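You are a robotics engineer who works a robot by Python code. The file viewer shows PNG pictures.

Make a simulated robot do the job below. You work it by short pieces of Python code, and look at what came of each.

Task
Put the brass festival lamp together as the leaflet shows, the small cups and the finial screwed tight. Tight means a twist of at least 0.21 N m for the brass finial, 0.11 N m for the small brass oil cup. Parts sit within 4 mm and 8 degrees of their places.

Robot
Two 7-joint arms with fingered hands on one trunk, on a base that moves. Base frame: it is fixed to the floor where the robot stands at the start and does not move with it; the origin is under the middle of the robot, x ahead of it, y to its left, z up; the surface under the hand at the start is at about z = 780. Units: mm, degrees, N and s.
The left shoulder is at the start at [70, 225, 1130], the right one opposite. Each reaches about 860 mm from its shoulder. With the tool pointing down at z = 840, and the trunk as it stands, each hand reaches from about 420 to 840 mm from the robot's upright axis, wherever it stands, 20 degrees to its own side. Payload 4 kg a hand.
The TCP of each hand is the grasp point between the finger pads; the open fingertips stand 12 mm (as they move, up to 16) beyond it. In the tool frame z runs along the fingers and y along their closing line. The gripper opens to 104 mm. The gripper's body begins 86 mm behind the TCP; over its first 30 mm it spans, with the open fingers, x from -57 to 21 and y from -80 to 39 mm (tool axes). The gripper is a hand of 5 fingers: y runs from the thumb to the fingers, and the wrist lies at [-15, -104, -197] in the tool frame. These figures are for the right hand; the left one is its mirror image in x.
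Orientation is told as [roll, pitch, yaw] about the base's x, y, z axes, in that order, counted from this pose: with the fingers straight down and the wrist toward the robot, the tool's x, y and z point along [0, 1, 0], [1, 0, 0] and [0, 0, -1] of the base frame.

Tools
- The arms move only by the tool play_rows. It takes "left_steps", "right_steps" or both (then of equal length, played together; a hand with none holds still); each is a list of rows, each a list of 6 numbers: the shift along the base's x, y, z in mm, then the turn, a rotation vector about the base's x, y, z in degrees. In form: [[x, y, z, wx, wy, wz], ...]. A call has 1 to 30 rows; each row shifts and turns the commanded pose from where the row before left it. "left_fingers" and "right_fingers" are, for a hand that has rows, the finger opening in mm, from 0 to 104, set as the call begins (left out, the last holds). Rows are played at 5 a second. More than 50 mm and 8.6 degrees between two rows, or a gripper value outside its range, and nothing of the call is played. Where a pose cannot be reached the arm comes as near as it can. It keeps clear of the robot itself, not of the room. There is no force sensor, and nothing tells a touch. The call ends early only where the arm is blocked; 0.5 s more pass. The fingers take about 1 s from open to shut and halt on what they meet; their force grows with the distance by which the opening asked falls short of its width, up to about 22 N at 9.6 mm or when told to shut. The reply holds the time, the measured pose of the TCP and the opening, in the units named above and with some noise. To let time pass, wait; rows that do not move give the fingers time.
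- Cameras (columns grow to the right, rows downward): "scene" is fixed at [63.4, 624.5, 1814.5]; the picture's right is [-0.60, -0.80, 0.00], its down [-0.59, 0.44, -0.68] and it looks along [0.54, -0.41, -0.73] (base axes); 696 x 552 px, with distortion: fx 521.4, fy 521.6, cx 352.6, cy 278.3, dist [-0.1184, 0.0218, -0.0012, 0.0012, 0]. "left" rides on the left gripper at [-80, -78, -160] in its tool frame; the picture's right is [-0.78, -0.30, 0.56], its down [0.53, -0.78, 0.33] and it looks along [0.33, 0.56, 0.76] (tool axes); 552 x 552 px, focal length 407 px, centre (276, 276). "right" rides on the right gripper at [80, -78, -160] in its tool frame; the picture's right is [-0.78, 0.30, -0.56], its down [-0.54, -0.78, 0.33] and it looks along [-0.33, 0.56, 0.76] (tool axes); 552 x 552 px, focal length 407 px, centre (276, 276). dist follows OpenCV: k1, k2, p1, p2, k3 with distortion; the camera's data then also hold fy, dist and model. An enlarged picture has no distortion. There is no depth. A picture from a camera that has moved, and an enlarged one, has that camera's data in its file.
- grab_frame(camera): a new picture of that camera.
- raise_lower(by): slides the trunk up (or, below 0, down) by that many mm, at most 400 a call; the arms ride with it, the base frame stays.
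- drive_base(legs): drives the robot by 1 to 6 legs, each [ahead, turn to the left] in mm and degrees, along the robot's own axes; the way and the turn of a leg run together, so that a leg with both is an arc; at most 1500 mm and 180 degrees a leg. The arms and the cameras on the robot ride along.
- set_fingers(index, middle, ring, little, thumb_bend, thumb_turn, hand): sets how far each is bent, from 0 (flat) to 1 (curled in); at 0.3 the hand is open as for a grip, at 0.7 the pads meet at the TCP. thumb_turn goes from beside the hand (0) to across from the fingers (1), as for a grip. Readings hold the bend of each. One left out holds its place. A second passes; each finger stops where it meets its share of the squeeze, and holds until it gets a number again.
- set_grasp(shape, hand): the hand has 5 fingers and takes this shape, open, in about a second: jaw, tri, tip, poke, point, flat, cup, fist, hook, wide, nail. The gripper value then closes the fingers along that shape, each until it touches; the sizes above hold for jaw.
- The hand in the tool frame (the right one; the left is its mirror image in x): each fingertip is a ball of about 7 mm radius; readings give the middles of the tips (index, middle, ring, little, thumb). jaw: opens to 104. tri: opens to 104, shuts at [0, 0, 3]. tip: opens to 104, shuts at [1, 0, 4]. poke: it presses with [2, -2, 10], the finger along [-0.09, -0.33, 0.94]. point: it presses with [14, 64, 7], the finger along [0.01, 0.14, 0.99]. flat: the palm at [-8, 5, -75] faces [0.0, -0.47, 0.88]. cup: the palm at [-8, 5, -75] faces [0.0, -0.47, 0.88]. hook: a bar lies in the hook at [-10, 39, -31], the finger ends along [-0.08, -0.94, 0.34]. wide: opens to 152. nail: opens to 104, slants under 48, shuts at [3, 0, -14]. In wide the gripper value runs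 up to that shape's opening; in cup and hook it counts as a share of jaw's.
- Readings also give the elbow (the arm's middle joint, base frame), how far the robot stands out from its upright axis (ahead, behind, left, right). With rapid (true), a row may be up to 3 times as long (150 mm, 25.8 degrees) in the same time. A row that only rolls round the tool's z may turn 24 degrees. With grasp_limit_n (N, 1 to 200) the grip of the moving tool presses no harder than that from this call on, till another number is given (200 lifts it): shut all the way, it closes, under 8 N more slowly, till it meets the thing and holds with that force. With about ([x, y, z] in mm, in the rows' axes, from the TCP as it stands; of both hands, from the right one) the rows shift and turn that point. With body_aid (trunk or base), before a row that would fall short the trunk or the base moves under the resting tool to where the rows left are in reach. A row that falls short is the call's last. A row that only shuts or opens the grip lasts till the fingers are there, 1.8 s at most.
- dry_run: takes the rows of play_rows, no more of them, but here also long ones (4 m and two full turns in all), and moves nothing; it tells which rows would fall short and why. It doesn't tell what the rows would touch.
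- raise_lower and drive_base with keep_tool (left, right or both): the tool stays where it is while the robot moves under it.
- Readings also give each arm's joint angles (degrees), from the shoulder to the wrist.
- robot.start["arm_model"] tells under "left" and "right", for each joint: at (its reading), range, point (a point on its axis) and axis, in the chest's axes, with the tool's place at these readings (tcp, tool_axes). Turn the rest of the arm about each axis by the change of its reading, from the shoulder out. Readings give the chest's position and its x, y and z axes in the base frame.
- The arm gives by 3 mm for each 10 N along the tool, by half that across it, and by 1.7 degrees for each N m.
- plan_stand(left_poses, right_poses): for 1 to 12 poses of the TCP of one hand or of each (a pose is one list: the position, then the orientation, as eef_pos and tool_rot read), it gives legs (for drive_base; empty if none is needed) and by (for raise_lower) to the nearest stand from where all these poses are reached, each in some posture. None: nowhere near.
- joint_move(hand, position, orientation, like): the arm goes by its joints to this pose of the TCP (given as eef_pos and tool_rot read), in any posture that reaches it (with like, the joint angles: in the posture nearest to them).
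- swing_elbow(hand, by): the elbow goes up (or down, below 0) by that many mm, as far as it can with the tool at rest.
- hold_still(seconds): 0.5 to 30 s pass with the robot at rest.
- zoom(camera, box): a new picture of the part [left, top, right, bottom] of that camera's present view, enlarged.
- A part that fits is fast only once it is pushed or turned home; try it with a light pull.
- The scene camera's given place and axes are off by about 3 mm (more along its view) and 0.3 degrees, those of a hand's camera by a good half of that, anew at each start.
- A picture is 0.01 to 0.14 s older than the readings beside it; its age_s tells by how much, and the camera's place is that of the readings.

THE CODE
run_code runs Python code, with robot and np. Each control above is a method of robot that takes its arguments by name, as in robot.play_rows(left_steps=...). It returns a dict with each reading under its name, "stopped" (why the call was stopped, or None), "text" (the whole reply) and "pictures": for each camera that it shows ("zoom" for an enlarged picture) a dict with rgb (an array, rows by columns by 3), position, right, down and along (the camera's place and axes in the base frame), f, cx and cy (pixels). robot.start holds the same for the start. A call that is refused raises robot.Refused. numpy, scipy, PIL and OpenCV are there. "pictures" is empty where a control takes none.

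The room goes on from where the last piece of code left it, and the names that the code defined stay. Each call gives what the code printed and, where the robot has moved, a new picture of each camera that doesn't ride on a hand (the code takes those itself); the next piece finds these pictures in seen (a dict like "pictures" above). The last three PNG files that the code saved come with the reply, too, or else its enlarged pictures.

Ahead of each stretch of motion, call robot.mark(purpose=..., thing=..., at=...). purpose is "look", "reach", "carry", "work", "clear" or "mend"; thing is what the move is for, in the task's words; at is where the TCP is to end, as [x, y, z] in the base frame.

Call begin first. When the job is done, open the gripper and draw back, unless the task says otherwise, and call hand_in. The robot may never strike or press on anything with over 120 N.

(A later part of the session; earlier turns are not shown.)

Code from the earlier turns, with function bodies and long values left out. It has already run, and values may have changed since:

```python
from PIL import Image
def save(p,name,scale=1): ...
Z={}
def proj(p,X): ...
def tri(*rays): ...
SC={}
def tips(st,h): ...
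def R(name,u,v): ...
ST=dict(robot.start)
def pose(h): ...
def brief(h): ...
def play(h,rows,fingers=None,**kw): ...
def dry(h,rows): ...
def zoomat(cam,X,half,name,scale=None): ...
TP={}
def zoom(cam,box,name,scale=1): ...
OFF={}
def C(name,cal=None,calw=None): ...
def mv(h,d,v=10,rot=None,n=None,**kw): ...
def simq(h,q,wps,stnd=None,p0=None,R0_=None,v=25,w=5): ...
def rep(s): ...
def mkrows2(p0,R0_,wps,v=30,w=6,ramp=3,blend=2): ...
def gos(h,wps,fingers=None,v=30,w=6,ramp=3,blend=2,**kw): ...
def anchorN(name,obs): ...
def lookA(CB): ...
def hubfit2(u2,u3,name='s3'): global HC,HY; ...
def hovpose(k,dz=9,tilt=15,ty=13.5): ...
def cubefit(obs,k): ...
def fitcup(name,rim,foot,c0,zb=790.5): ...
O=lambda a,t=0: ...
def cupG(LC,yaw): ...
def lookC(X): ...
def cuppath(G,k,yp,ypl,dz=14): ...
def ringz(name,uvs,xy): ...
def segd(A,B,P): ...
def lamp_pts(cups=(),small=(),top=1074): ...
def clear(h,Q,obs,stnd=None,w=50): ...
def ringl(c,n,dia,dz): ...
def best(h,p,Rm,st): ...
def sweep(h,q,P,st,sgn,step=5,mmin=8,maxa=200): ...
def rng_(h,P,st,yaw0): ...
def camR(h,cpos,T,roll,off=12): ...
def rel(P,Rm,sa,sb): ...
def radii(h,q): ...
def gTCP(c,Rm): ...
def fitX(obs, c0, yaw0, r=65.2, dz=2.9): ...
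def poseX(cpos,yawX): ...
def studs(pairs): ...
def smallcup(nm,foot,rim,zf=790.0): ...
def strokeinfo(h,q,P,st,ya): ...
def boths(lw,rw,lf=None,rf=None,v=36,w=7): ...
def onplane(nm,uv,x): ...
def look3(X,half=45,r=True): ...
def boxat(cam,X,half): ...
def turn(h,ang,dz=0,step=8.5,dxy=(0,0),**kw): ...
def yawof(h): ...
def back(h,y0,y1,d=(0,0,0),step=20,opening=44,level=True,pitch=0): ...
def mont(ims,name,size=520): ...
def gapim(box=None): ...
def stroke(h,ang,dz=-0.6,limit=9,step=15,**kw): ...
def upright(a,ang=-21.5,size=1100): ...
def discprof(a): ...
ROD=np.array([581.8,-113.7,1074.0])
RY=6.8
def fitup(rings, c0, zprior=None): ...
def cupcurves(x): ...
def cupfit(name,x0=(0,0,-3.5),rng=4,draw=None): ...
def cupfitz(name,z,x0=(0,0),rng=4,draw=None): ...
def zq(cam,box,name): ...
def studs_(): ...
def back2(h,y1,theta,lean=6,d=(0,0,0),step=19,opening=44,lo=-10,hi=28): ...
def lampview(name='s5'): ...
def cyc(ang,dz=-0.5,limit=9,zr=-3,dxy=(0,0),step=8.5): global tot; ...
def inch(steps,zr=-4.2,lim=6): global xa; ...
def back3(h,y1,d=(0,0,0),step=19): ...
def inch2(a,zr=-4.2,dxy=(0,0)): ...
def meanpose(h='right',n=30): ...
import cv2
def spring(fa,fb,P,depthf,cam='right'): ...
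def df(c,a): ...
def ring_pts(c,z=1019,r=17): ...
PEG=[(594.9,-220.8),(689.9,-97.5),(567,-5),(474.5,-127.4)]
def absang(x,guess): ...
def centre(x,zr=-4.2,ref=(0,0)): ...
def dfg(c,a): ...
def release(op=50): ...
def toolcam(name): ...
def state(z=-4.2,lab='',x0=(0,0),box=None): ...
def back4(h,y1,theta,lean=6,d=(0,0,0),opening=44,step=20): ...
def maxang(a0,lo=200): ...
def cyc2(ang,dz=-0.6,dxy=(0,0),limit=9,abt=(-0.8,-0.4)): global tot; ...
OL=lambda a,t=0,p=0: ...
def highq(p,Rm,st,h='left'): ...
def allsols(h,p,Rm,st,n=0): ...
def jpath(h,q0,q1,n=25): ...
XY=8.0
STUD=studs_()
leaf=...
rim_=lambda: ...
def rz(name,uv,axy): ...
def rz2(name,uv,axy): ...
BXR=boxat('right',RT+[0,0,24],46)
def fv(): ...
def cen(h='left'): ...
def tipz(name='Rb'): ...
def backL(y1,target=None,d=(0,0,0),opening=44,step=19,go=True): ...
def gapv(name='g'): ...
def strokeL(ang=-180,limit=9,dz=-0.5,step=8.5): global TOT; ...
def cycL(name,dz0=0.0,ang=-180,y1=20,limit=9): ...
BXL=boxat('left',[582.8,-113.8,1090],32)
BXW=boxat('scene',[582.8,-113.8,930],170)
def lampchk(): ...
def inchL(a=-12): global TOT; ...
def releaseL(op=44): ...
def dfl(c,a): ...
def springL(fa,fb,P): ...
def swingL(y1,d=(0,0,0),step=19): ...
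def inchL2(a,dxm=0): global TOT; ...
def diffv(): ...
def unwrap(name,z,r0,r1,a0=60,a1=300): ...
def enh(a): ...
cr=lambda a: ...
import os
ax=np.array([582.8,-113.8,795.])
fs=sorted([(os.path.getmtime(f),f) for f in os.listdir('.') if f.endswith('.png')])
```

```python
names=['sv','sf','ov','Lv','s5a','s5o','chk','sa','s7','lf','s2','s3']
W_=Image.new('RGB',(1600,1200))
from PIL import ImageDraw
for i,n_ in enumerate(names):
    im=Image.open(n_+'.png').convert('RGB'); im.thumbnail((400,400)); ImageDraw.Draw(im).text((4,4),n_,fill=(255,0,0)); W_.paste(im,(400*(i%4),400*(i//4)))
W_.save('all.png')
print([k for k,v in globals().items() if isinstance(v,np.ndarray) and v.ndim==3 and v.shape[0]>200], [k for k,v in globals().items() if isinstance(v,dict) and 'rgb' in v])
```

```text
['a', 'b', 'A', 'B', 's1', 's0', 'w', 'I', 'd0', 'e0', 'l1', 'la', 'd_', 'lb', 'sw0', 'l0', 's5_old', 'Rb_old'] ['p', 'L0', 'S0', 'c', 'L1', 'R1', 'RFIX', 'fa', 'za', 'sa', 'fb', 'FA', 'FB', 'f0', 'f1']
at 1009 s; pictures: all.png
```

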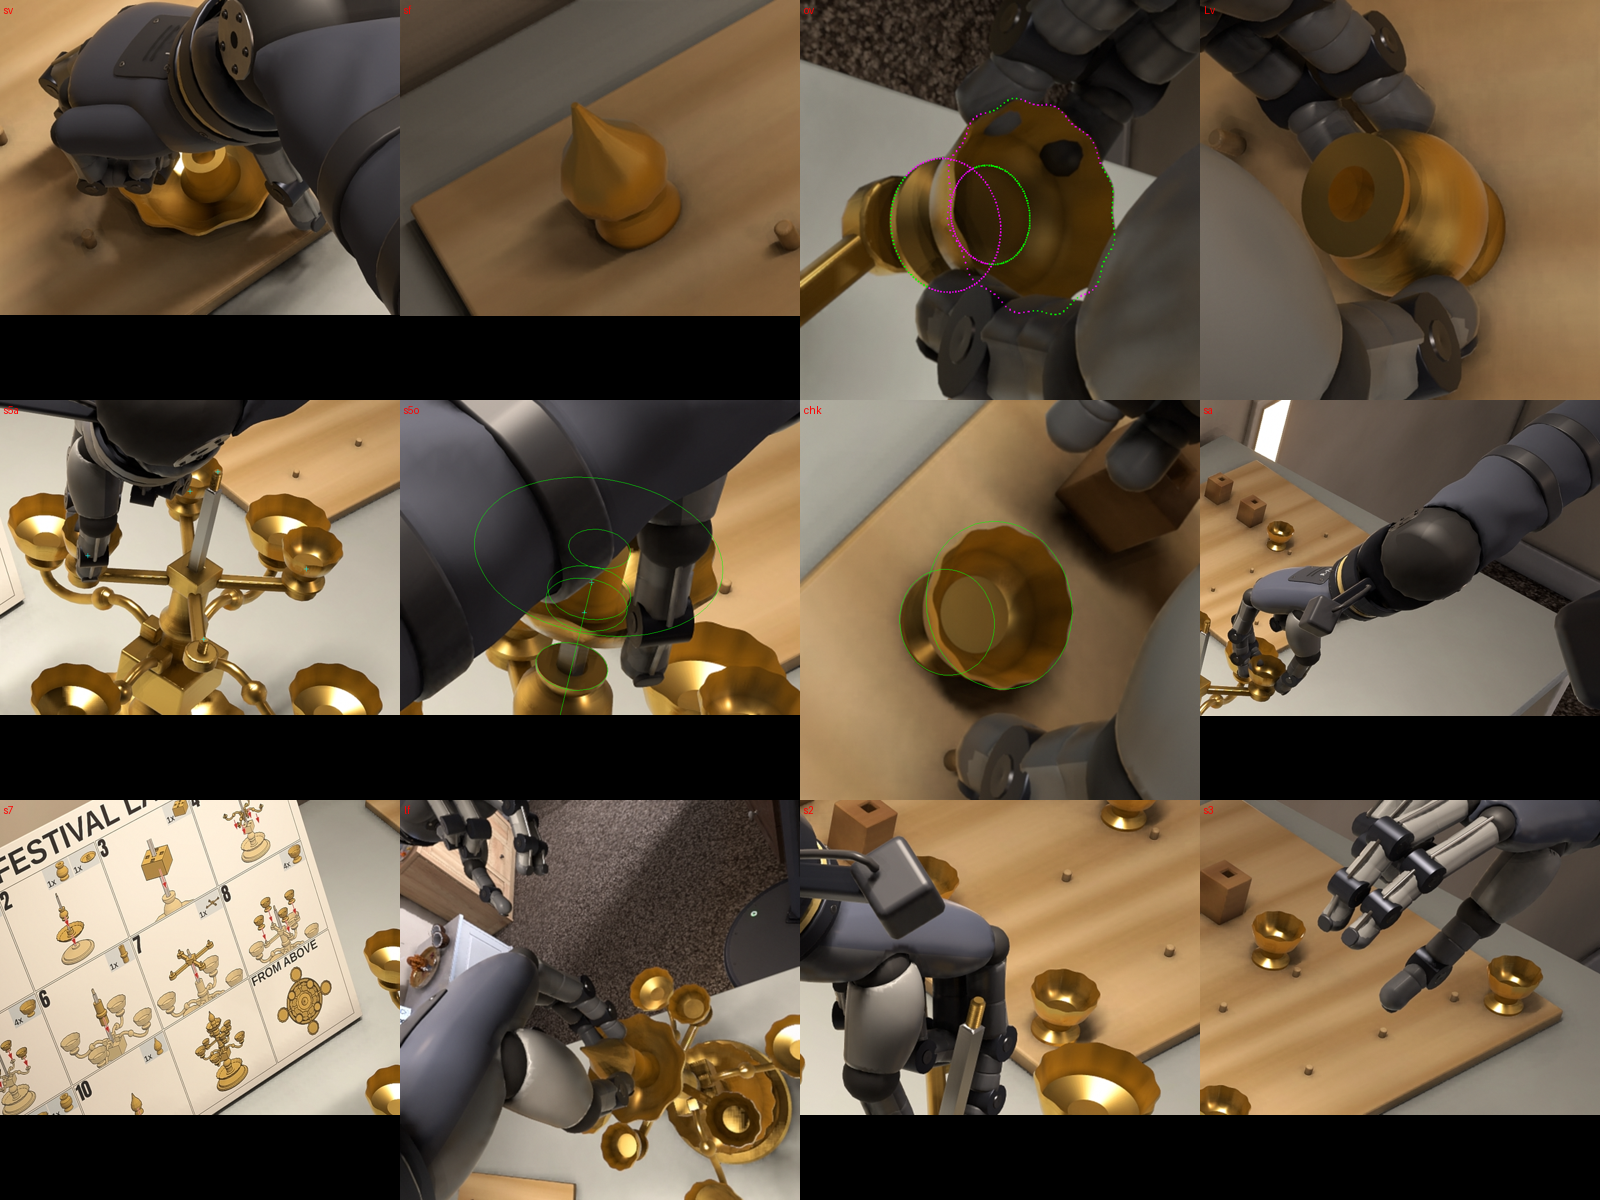

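```python
zoomat('scene',[582.8,-113.8,800],85,'bn',1.4)
save(Z['base2'],'b2.png',1.4)
print([k for k in Z])
```

```text
['leaf', 'trayL', 'trayR', 'l1', 'l2', 'l3', 'l4', 'base', 'rodtop', 'base2', 'shelf', 'hub', 'cross', 'dish', 'vases', 'sleeve', 'La', 'Lb', 'Lc', 'arms', 'cups', 'Ra', 'handR', 'handL', 'L0', 'R0', 'S0', 'rbase', 'Ld', 'Le', 'L1', 'rodtop2', 'topdish', 'R1', 'Rred', 'L2', 'Rw', 'L3', 'Rtip', 'Rbot', 'L4', 'wall', 'Lf', 'Lg', 'Lh', 's1', 'Li', 'Lj', 'Lk', 'Ll', 's2', 'Rk', 'Rm', 'Rn', 's3', 'Lrod', 's4', 'R2', 'Rh', 'Lo', 'Rh1', 'Rh2', 'arms2', 's0', 's1a', 'Rb', 's2a', 'Laa', 'Rc', 's5', 's6', 's5a', 'sc', 'Rsm0', 's7', 'Rd', 'Rq', 'sv', 'sf', 'Lv', 'R4', 'Lf0', 'g0', 'g1', 'g2', 'W0', 'W1', 'st', 'Rb2', 'W2', 'Rb3', 'sa', 'sb', 'bn']
at 1009 s; pictures: bn.png, b2.png
```

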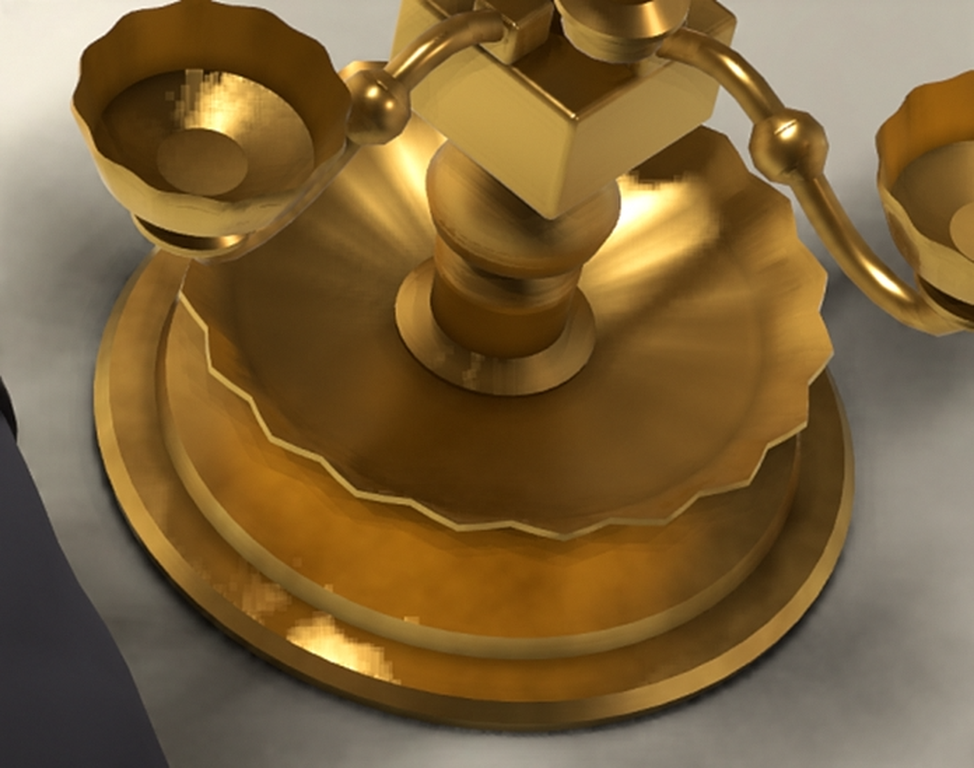

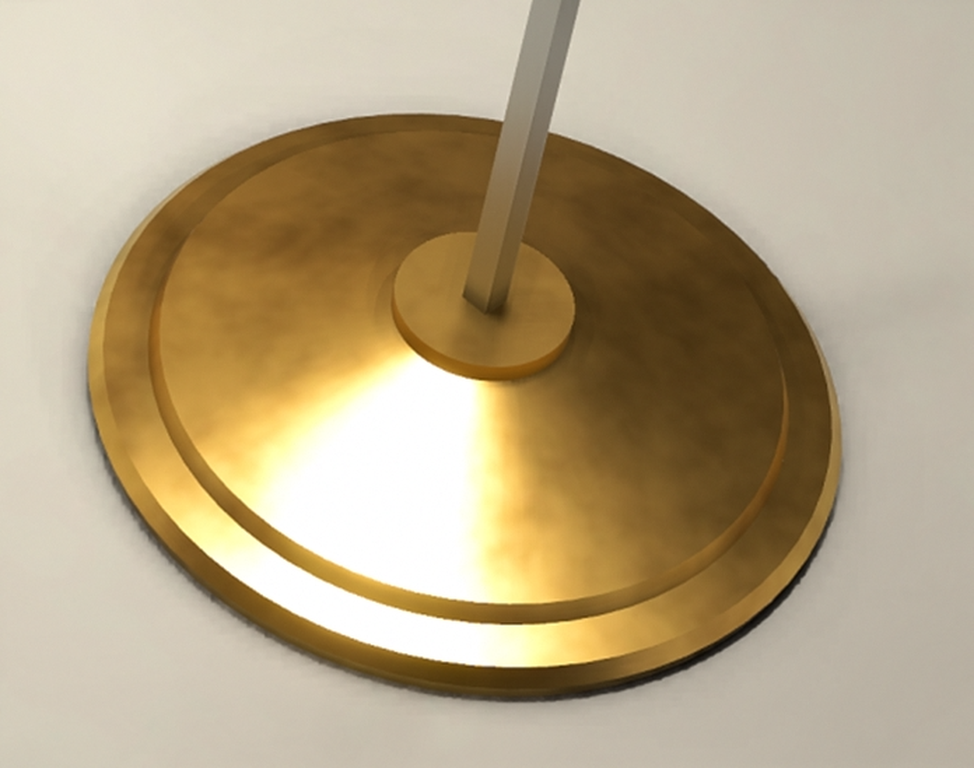

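```python
def circfit(name,pts,z):
    Pp=np.array([(lambda o,d:o+d*(z-o[2])/d[2])(*R(name,*uv)) for uv in pts])[:,:2]
    A=np.c_[2*Pp,np.ones(len(Pp))]; s=np.linalg.lstsq(A,(Pp**2).sum(1),rcond=None)[0]; r=np.sqrt(s[2]+s[0]**2+s[1]**2); print(name,s[:2].round(1),round(r,1),(np.linalg.norm(Pp-s[:2],axis=1)-r).round(1)); return s[:2],r
SC['base2']=1.4; OFF.pop('bn',None); OFF.pop('base2',None)
c0,r0=circfit('base2',[(88,370),(105,265),(200,165),(300,124),(420,113),(640,167),(760,258),(830,370),(841,450)],786)
c0b,_=circfit('base2',[(100,445),(180,565),(300,650),(420,690),(520,699),(650,682),(760,620),(825,530)],781)
c1b,_=circfit('bn',[(106,475),(186,592),(310,680),(430,720),(530,729),(660,712),(770,648),(838,555)],781)
def unw(name,cc,rs,zf,a0=20,a1=240):
    c=C(name); a=Z[name]['rgb']; th=np.radians(np.arange(a0,a1,0.25)); T,Rr=np.meshgrid(th,rs)
    X=np.stack([cc[0]+Rr*np.cos(T),cc[1]+Rr*np.sin(T),zf(Rr)],-1).reshape(-1,3); uv=proj(c,X).reshape(*T.shape,2).astype(np.float32)
    return cv2.remap(a,uv[...,0],uv[...,1],cv2.INTER_CUBIC)
rs=np.arange(86,45,-0.3); zf=lambda r:np.interp(r,[20,67,70,80,83],[812,793,788,786,781])
U0=unw('base2',c0b,rs,zf); U1=unw('bn',c1b,rs,zf)
def hp(a):
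    g=a[...,2].astype(np.float32)*0.3+a[...,1]*0.7; l=np.log(g+8); return cv2.GaussianBlur(l,(0,0),2.5,sigmaY=1.5)-cv2.GaussianBlur(l,(0,0),22,sigmaY=1.5)
E0,E1=hp(U0),hp(U1); vis=lambda e:np.repeat(np.clip(128+e*1800,0,255).astype(np.uint8)[...,None],3,2)
Image.fromarray(np.vstack([U0,U1,vis(E0),vis(E1)])).resize((1320,int(4*len(rs)*1.5))).save('un.png')
```

```text
base2 [ 576.1 -115.2] 84.9 [-0.6  0.4  0.3  0.2 -0.4 -0.  -0.4  0.2  0.2]
base2 [ 575.3 -116.3] 84.7 [ 0.3 -0.4 -0.   0.  -0.2  0.5 -0.1 -0.2]
bn [ 582.9 -115.4] 84.6 [ 0.5 -0.6 -0.2  0.1 -0.   0.7 -0.3 -0.1]
at 1009 s; pictures: un.png
```

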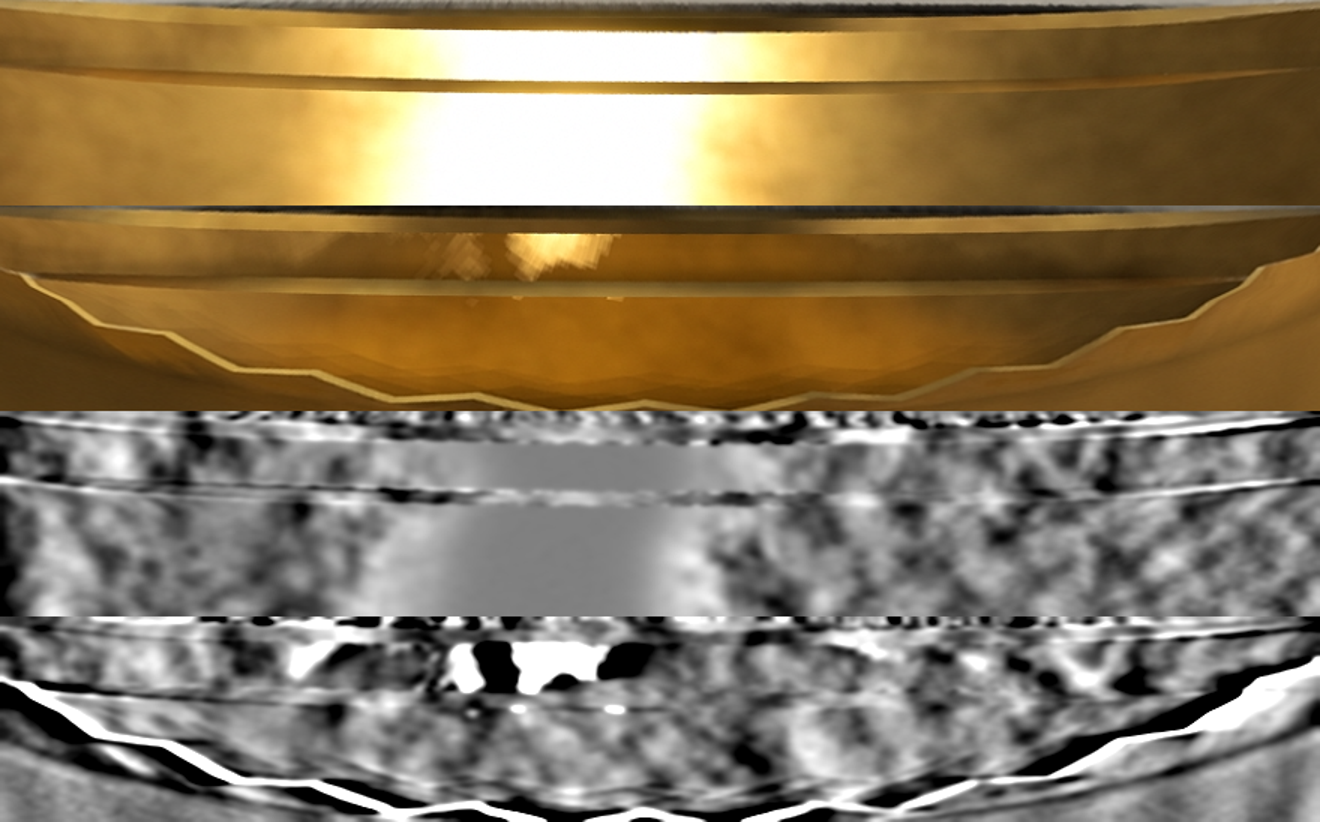

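```python
def corr(rows,cols):
    best=[]
    for s_ in range(-20,60):
        a=E0[rows[0]:rows[1],cols[0]:cols[1]]; b=np.clip(E1[rows[0]:rows[1],cols[0]+s_:cols[1]+s_],-.06,.06)
        best.append((np.corrcoef(a.ravel(),b.ravel())[0,1],s_*0.25))
    return max(best)
for rows,cols in (((22,44),(660,790)),((24,48),(520,660)),((18,42),(30,150)),((64,100),(480,620)),((62,85),(150,240))): print(rows,cols,corr(rows,cols))
zoomat('scene',[582.8,-113.8,975],135,'sn',1.7)
p=robot.grab_frame(camera='left')['pictures']['left']; Z['Ln']=p; SC['Ln']=2; TP['Ln']=pose('left'); save(p,'Ln.png',2)
print(STUD,ROD)
```

```text
(22, 44) (660, 790) (np.float64(0.673217866476061), 4.0)
(24, 48) (520, 660) (np.float64(0.32031855619027044), 3.25)
(18, 42) (30, 150) (np.float64(0.8232114067642944), 6.0)
(64, 100) (480, 620) (np.float64(0.5317097897635215), 5.5)
(62, 85) (150, 240) (np.float64(0.9576131615769913), 5.75)
{0: array([ 621.34,  -61.23, 1001.7 ]), 1: array([ 529.33,  -74.16, 1001.7 ]), 2: array([ 542.26, -166.17, 1001.7 ]), 3: array([ 634.27, -153.24, 1001.7 ])} [ 581.8 -113.7 1074. ]
at 1009 s; pictures: sn.png, Ln.png
```

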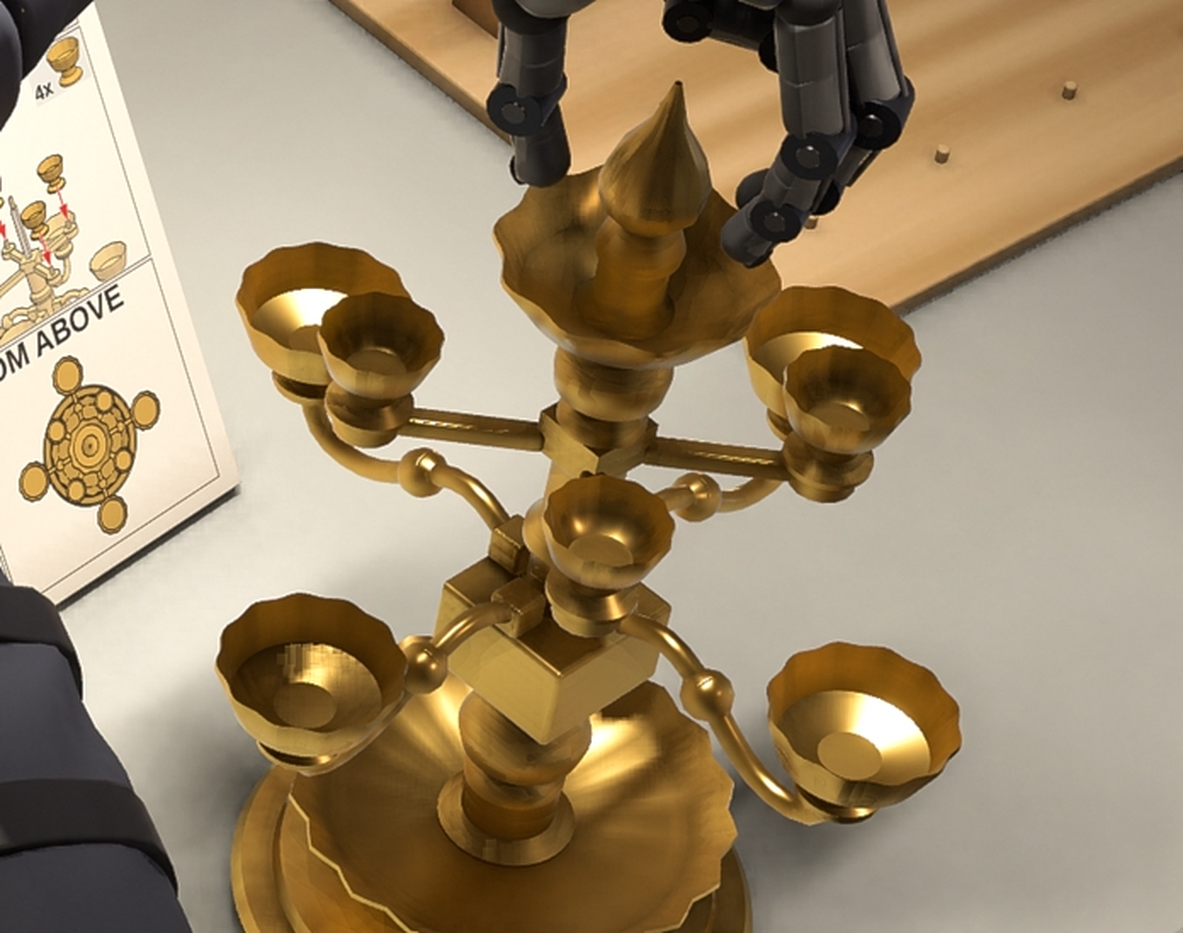

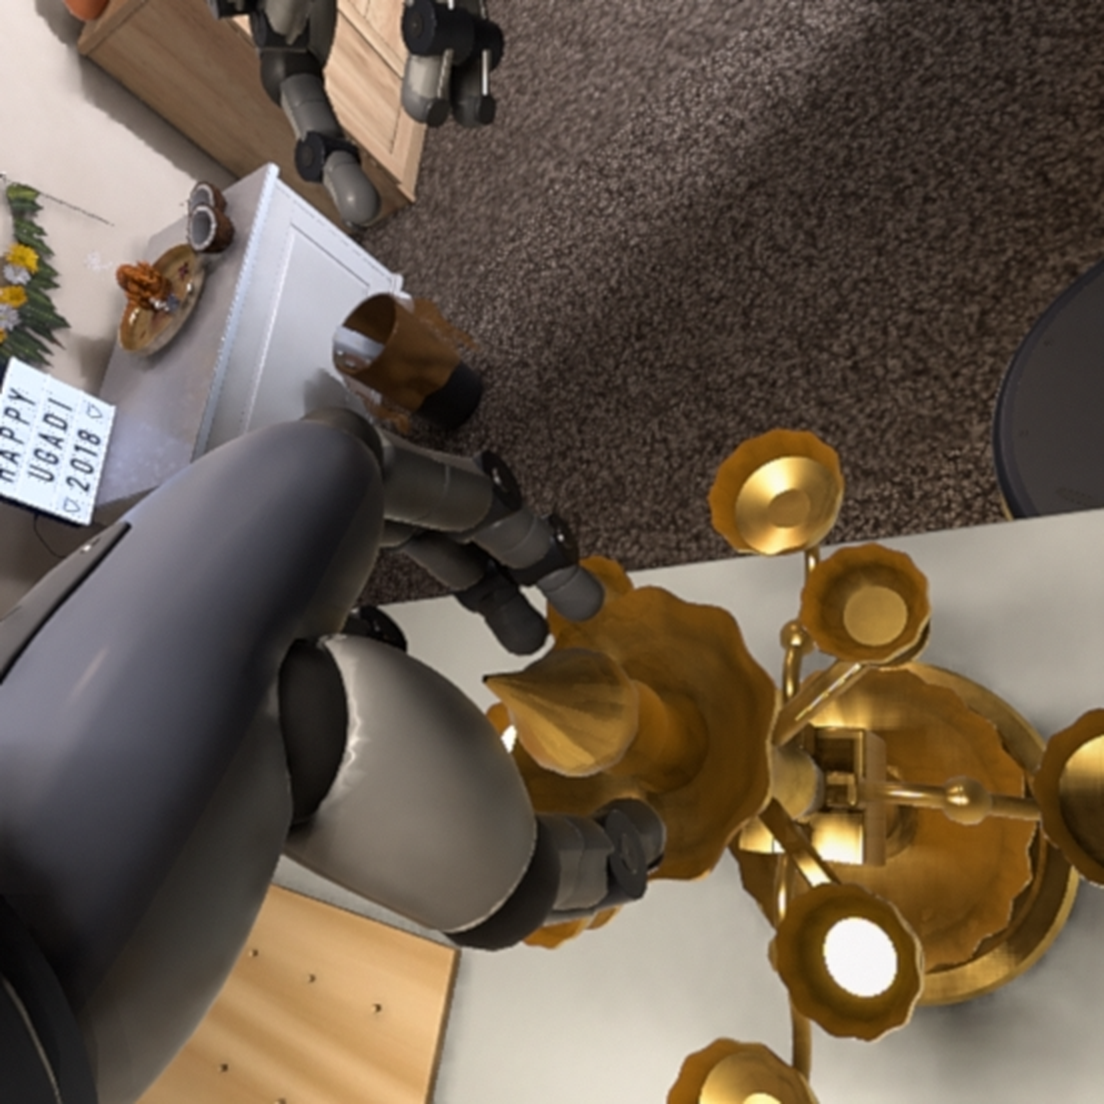

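```python
OFF.pop('sn',None); OFF.pop('Ln',None)
AX=np.array([582.8,-113.8,1120.6])
anchorN('sn',[((679,84),AX)]); anchorN('Ln',[((487,680),AX)])
for nm,a_,b_ in (('small0',(376,360),(860,957)),('small1',(602,551),(875,615)),('large-x',(849,756),(790,508))):
    X,e=tri(R('sn',*a_),R('Ln',*b_)); v=X-AX; print(nm,X.round(1),e,'r',np.hypot(*v[:2]).round(1),'ang',np.degrees(np.arctan2(v[1],v[0])).round(1))
def onz(name,uv,z): o,d=R(name,*uv); return o+d*(z-o[2])/d[2]
ang=lambda v:round(float(np.degrees(np.arctan2(v[1],v[0]))),1)
for z in (1008,1012,1016):
    a_,b_,c_=[onz('sn',uv,z) for uv in ((376,360),(602,551),(842,420))]; print(z,'cross 0-2',ang(a_-c_)-45,'centre',((a_+c_)/2).round(1),'0-1',ang(a_-b_),'1-2',ang(b_-c_)-90)
for z in (955,962,968):
    px,my,py,mx=[onz('sn',uv,z) for uv in ((323,302),(833,346),(311,655),(864,713))]; print(z,'hub',ang(px-mx),ang(py-my)-90,((px+mx)/2).round(1),((py+my)/2).round(1))
a_,b_=onz('sn',(311,704),945),onz('sn',(849,756),945); print('floors',ang(a_-b_)-45)
for n_ in ('Lrod','rodtop2','Rtip','Lk','Ll'): print(n_,C(n_)['position'].round(),SC.get(n_))
mont([Z[k]['rgb'] for k in ('Lrod','rodtop2','Rtip','Lk','Ll','s5a')],'m',520)
```

```text
sn off [ 0.6 -0.1  0.6] spread 0.0
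Ln off [-1.9  0.   0.4] spread 0.0
small0 [ 630.7  -68.5 1009.9] [0.36, 0.36] r 65.9 ang 43.4
small1 [ 538.6  -66.  1007. ] [0.2, 0.2] r 65.1 ang 132.8
large-x [ 474.2 -114.   946.2] [0.41, 0.41] r 108.6 ang -179.9
1008 cross 0-2 -3.1000000000000014 centre [ 582.9 -114.2 1008. ] 0-1 -2.7 1-2 -2.700000000000003
1012 cross 0-2 -3.1000000000000014 centre [ 580.3 -110.6 1012. ] 0-1 -2.7 1-2 -2.700000000000003
1016 cross 0-2 -3.1000000000000014 centre [ 577.7 -106.9 1016. ] 0-1 -2.7 1-2 -2.700000000000003
955 hub 0.5 -0.4000000000000057 [ 588.8 -121.9  955. ] [ 589.4 -123.   955. ]
962 hub 0.5 -0.4000000000000057 [ 584.5 -115.9  962. ] [ 585.1 -116.9  962. ]
968 hub 0.5 -0.4000000000000057 [ 580.9 -110.7  968. ] [ 581.4 -111.7  968. ]
floors 0.29999999999999716
Lrod [ 539.  -44. 1204.] 1.8
rodtop2 [  63.  624. 1815.] None
Rtip [ 223. -112. 1166.] None
Lk [ 517.  -49. 1288.] 1.8
Ll [ 539.  -44. 1204.] 1.5
at 1009 s; pictures: m.png
```

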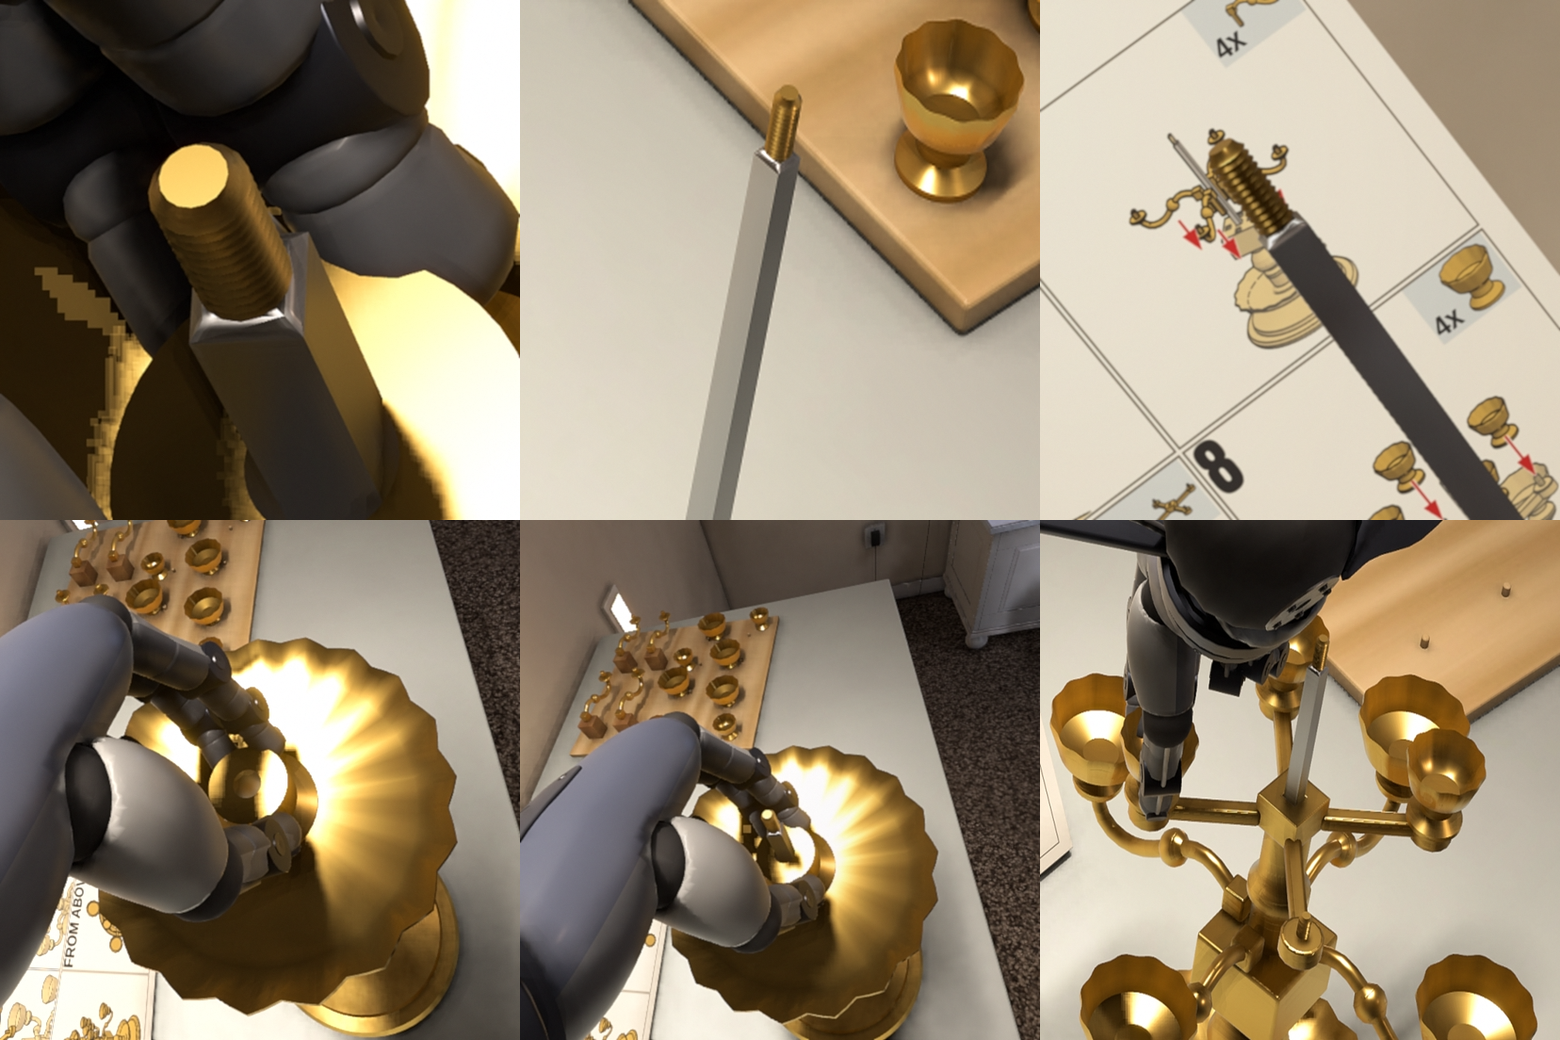

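```python
def faces(name,axy,zs):
    c=C(name); g=cv2.cvtColor(Z[name]['rgb'],cv2.COLOR_RGB2LAB).astype(np.float32); v=np.array(axy)-c['position'][:2]; az=np.degrees(np.arctan2(-v[1],-v[0])); v/=np.linalg.norm(v); n=np.array([-v[1],v[0]])
    ts=np.arange(-12,12,0.05); prof=[]
    for z in zs:
        X=np.c_[np.array(axy)+np.outer(ts,n),np.full(len(ts),z)]; uv=proj(c,X).astype(np.float32); prof.append(cv2.remap(g,uv[None,:,0],uv[None,:,1],cv2.INTER_CUBIC)[0])
    pr=np.mean(prof,0); gr=np.linalg.norm(np.gradient(pr,axis=0),axis=1)
    from scipy.signal import find_peaks
    from scipy.ndimage import gaussian_filter1d
    gr=gaussian_filter1d(gr,2); pk,_=find_peaks(gr,distance=20); pk=sorted(pk[np.argsort(-gr[pk])[:3]]); t=ts[pk]
    wr,wl=t[1]-t[0],t[2]-t[1]; print(name,'edges',t.round(2),'side',np.hypot(wr,wl).round(2),'rod yaw',round(az-90-np.degrees(np.arctan2(wr,wl)),2))
for k in ('rodtop2','base2','s5a'): OFF.pop(k,None)
faces('rodtop2',(575.5,-115.5),np.arange(1000,1030,1.)); faces('rodtop2',(575.5,-115.5),np.arange(1030,1050,1.))
faces('base2',(575.5,-115.5),np.arange(880,900,1.)); faces('base2',(575.5,-115.5),np.arange(835,860,1.))
faces('s5a',(582,-114),np.arange(1020,1040,1.)); faces('s5a',(582,-114),np.arange(1035,1050,1.))
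```

```text
rodtop2 edges [-4.6  -0.75  5.05] side 6.96 rod yaw 1.12
rodtop2 edges [-4.55 -0.75  5.1 ] side 6.98 rod yaw 1.69
base2 edges [-4.6  -0.75  5.05] side 6.96 rod yaw 1.12
base2 edges [-4.75 -0.8   5.05] side 7.06 rod yaw 0.66
s5a edges [-4.   -0.65  6.05] side 7.49 rod yaw 8.52
s5a edges [-3.95 -0.6   5.55] side 7.0 rod yaw 6.51
at 1009 s; pictures: none, as the robot has not moved
```

```python
RY=6.6; AXY=np.array([582.8,-113.8])
CY=onz('sn',(311,704),946.2); print('cup floor',CY.round(1),ang(CY-AX))
for z in (960,963,966): circfit('sn',[(217,655),(245,605),(300,594),(360,604),(398,635),(406,668),(380,703),(330,716),(270,710),(230,688)],z)
def ringpts(c,r,z0,z1,n=16): return [[c[0]+(r-3)*np.cos(t),c[1]+(r-3)*np.sin(t),z,3] for t in np.linspace(0,2*np.pi,n,endpoint=False) for z in (z0,z1)]
O_=[]
for k in range(4):
    t=np.radians(45-2.6+90*k); O_+=ringpts(AXY+65*np.array([np.cos(t),np.sin(t)]),19.5,1012,1026)
    if k!=1: t=np.radians(90*k); O_+=ringpts(AXY+108.5*np.array([np.cos(t),np.sin(t)]),27.5,950,961)
O_+=ringpts(AXY,41,1046,1056,24)+[[*AXY,1087,15],[*AXY,1100,9],[*AXY,1110,5],[*AXY,1119,2]]
LO=np.array(O_)
P,Rm=pose('left')
wps=[(P+[0,0,52],None),((583,-60,1150),OL(-80)),((583,-8,1110),OL(-12)),((CY[0],CY[1],1040),OL(0)),((CY[0],CY[1],995),OL(0))]
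s=simq('left',ST['left_joint angles'],wps+[((CY[0],CY[1],958),OL(0)),((CY[0]-17,CY[1]-1,958),OL(9))]); print(rep(s),len(s['Q'])); print(clear('left',s['Q'][3:],np.r_[LO,leaf],w=76))
print(clear('left',s['Q'][-6:],np.r_[LO,leaf],w=76))
rows=mkrows2(P,Rm,wps,25,8,3,1); print(len(rows),dry('left',rows))
```

```text
cup floor [581.3  -6.  946.2] 90.8
sn [587.3  -9.2] 26.1 [ 0.8 -0.1 -1.9  0.   1.1  1.2 -0.3 -2.1 -0.5  1.6]
sn [585.4  -7. ] 26.0 [ 0.8 -0.1 -1.9  0.   1.1  1.2 -0.3 -2.1 -0.5  1.5]
sn [583.6  -4.7] 25.9 [ 0.8 -0.1 -1.9  0.   1.1  1.2 -0.3 -2.1 -0.5  1.5]
q [ 122.   19. -121.  119.   81.  -85.  134.] margins [34. 37. 25. 24. 33. 17. 38.] err 0 minJ6 64 el_end [ 564.  245. 1300.] ymax 362 zmin 1216 39
{'thumbb': (16, 35), 'index': (17, 11), 'mid': (17, 10), 'palm1': (18, 35), 'index2': (22, 33)}
{'thumbb': (16, 5), 'palm1': (18, 5), 'index2': (22, 3), 'index': (24, 2), 'thumb': (25, 5)}
27 every row is in reach
at 1009 s; pictures: scene
```

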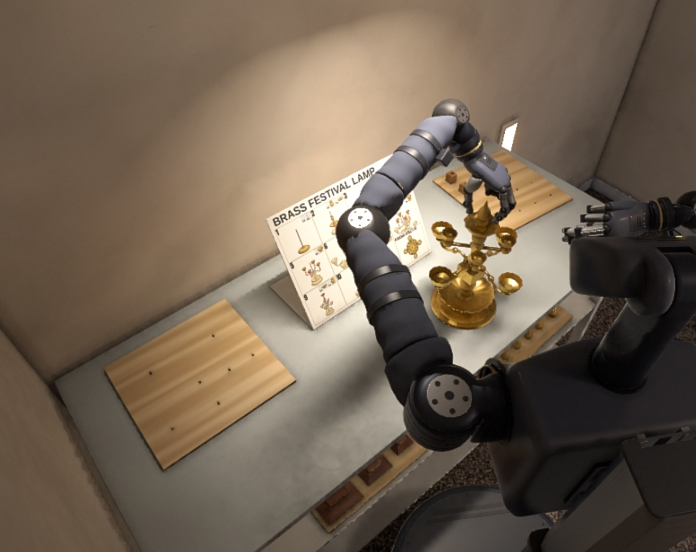

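```python
wps=[(P+[0,0,62],None),((583,-60,1158),OL(-85)),((582,-6,1115),OL(-14)),((582,-5.5,1040),OL(-2)),((582,-5.5,988),OL(-2))]
rows=mkrows2(P,Rm,wps,25,8,3,1); cs=np.cumsum(np.array(rows),0); print(cs[:9].round(0), len(rows))
ok=all(np.hypot(*c[:2])<4 for c in cs if c[2]<46 and c[1]<30)
if ok:
    robot.mark(purpose='mend',thing='lamp hub and arms, dragged out of square by the finial',at=[582,-5.5,958])
    gos('left',wps,fingers=76,v=25,w=8,ramp=3,blend=1)
    zoomat('left',[582,-5.5,962],55,'Lb',1.6); zoomat('right',[582,-5.5,965],70,'Rb',1.6); zoom('right',BXR,'Rf0',1.5)
```

```text
[[ 0.  0.  6.  0.  0.  0.]
 [ 0.  0. 18.  0.  0.  0.]
 [ 0.  0. 37.  0.  0.  0.]
 [-0.  2. 56.  0.  0.  0.]
 [-0.  6. 63. -0. -0.  8.]
 [-0. 13. 64. -0. -0. 16.]
 [-0. 19. 65. -0. -0. 23.]
 [-0. 26. 66. -0. -0. 31.]
 [-0. 32. 67. -0. -0. 39.]] 28
left t 1015.5 [583.7, -5.2, 985.9] [0.1, -0.1, -2.2] w 76.7 q [125.1, 25.2, -120.5, 119.8, 77.6, -80.3, 120.3] el [565.4, 280.6, 1311.1]
at 1015 s; pictures: scene, Lb.png, Rb.png, Rf0.png
```

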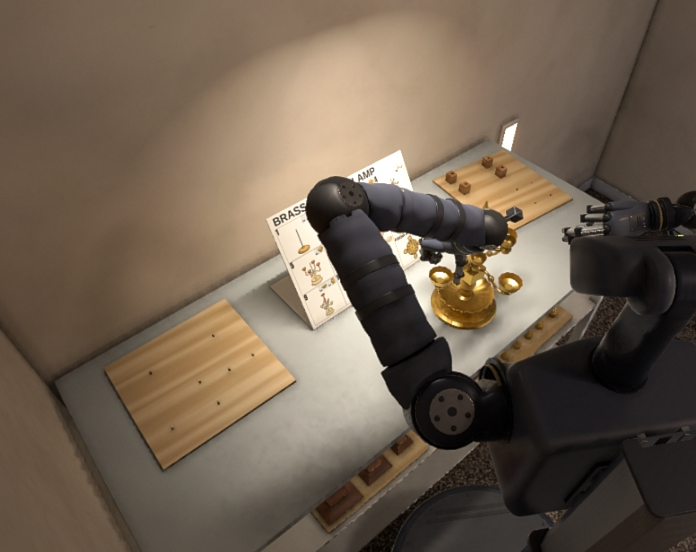

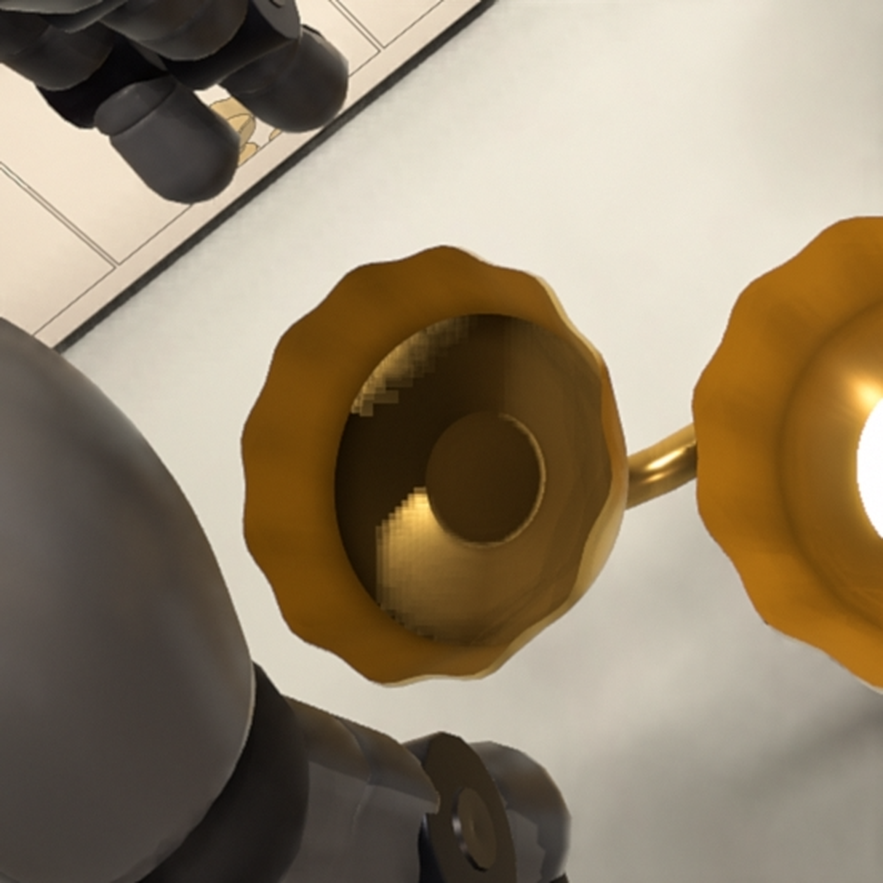

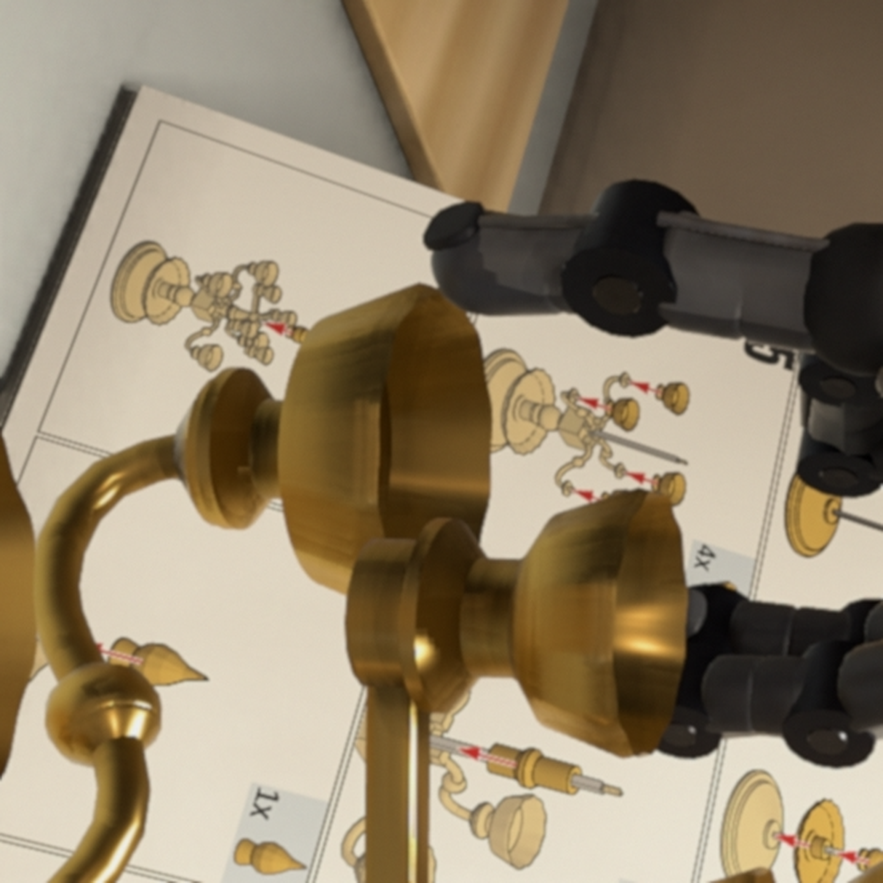

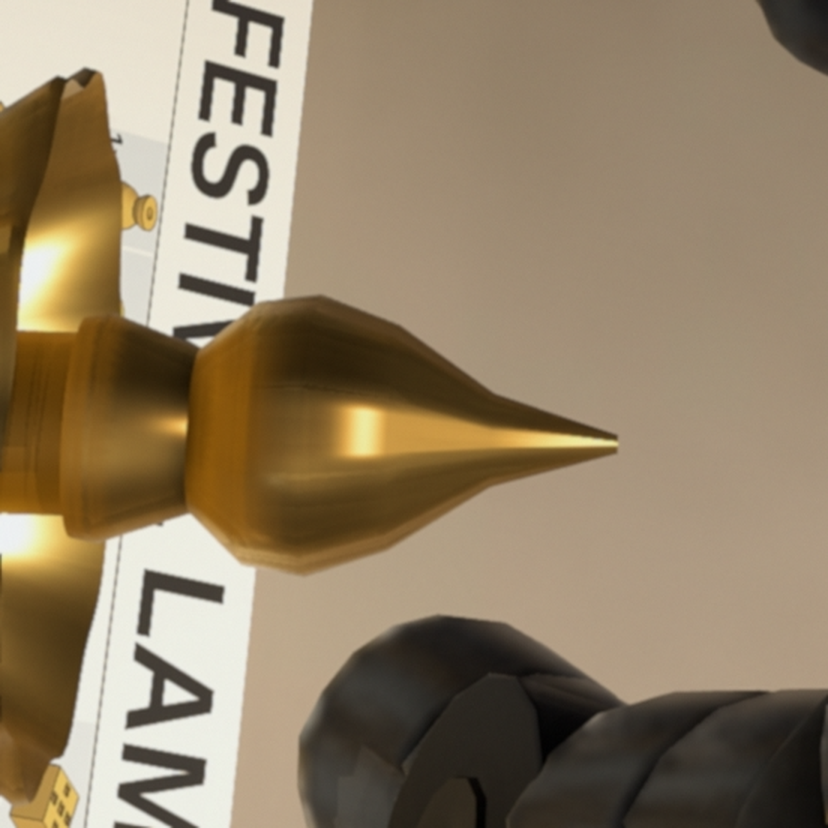

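```python
OFF.pop('Lb',None); OFF.pop('Rb',None)
pts=[(444,246),(355,267),(280,340),(243,432),(246,527),(290,628),(378,682),(490,672),(572,608),(612,470),(598,362),(538,279)]
for z in (962,965,968): circfit('Lb',pts,z)
print(onz('Lb',(486,480),946.2).round(1), pose('left')[0])
print(tri(R('Lb',428,465),R('Rb',436,448)))
for uv in ((418,284),(310,332),(268,400),(232,368),(175,450)): print(uv,rz2('Rb',uv,[582,-5.5]))
BXF=boxat('right',[582.8,-113.8,1088],22); Ff0=zq('right',BXF,'Ff0').copy(); save(Z['Ff0'],'Ff0.png',1.5)
print(tips(ST,'left').round(1))
```

```text
Lb [583.5  -2.9] 27.0 [ 0.1  0.4  0.2  0.  -0.6 -0.1 -0.1  0.3  0.7 -0.6 -0.4 -0. ]
Lb [582.2  -4.2] 26.6 [ 0.1  0.4  0.2  0.  -0.6 -0.1 -0.1  0.3  0.7 -0.6 -0.3 -0. ]
Lb [580.9  -5.5] 26.1 [ 0.1  0.4  0.1  0.  -0.6 -0.1 -0.1  0.3  0.7 -0.6 -0.3 -0. ]
[582.3  -4.1 946.2] [583.7  -5.2 985.9]
(array([580.41,  -5.59, 965.18]), [0.2, 0.2])
(418, 284) (26.62, 961.3)
(310, 332) (18.28, 944.4)
(268, 400) (7.22, 938.0)
(232, 368) (12.05, 932.2)
(175, 450) (-1.33, 923.7)
[[ 628.7  -16.5  981.9]
 [ 629.1    3.1  981.8]
 [ 576.6   19.1 1041.5]
 [ 577.2   30.9 1047.9]
 [ 538.2   -4.1  982.8]]
at 1015 s; pictures: Ff0.png
```

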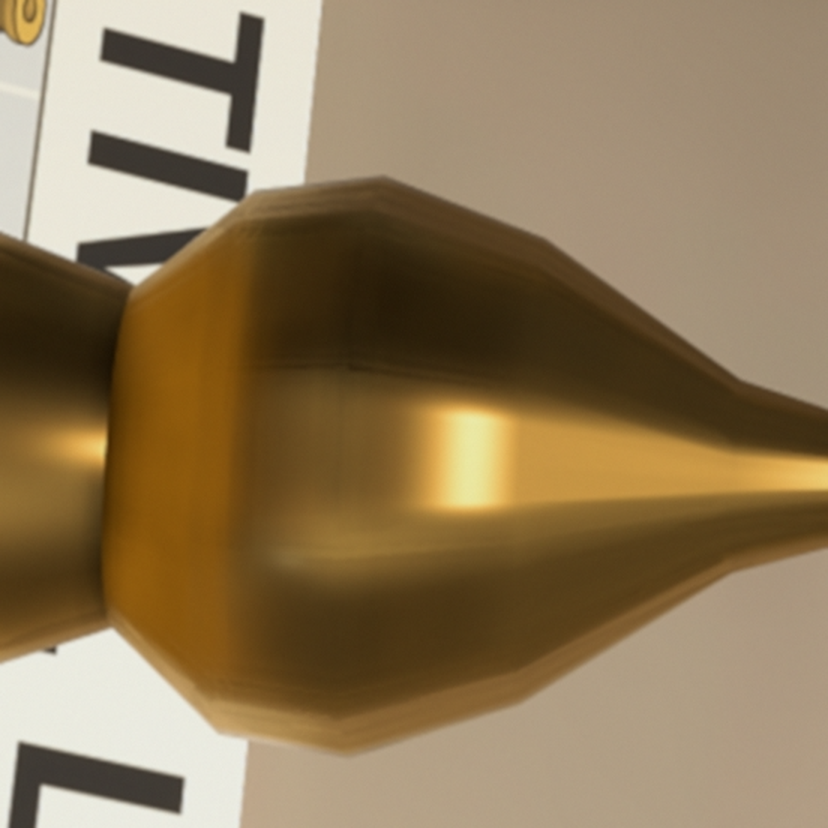

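```python
P,_=pose('left'); mv('left',[-1.2,0.8,958.5-P[2]],v=9,fingers=68)
play('left',[[0]*6]*3,fingers=0,grasp_limit_n=12); brief('left'); print(cen(),ST['left_fingertips'])
zoomat('left',[582,-5.5,955],55,'Lb',1.4); zoomat('right',[582,-5.5,950],70,'Rb',1.5); sw0=zq('scene',BXW,'W0').copy()
```

```text
left t 1016.8 [581.2, -4.0, 959.3] [0.1, 0.0, -2.2] w 68.9 q [122.0, 24.6, -122.1, 120.7, 73.7, -79.6, 123.5] el [569.4, 275.1, 1294.2]
left t 1018.7 [581.2, -3.9, 959.3] [0.1, 0.0, -2.2] w 41.9 q [122.0, 24.6, -122.1, 120.7, 73.7, -79.6, 123.5] el [569.4, 275.1, 1294.2]
(array([-1.4, -0.8]), np.float64(29.42109669403988)) [[-9.1, 27.6, 4.5], [8.8, 26.8, 3.1], [25.3, -6.5, -61.3], [36.4, -8.0, -66.0], [-0.4, -30.2, 3.1]]
at 1019 s; pictures: scene, Lb.png, Rb.png
```

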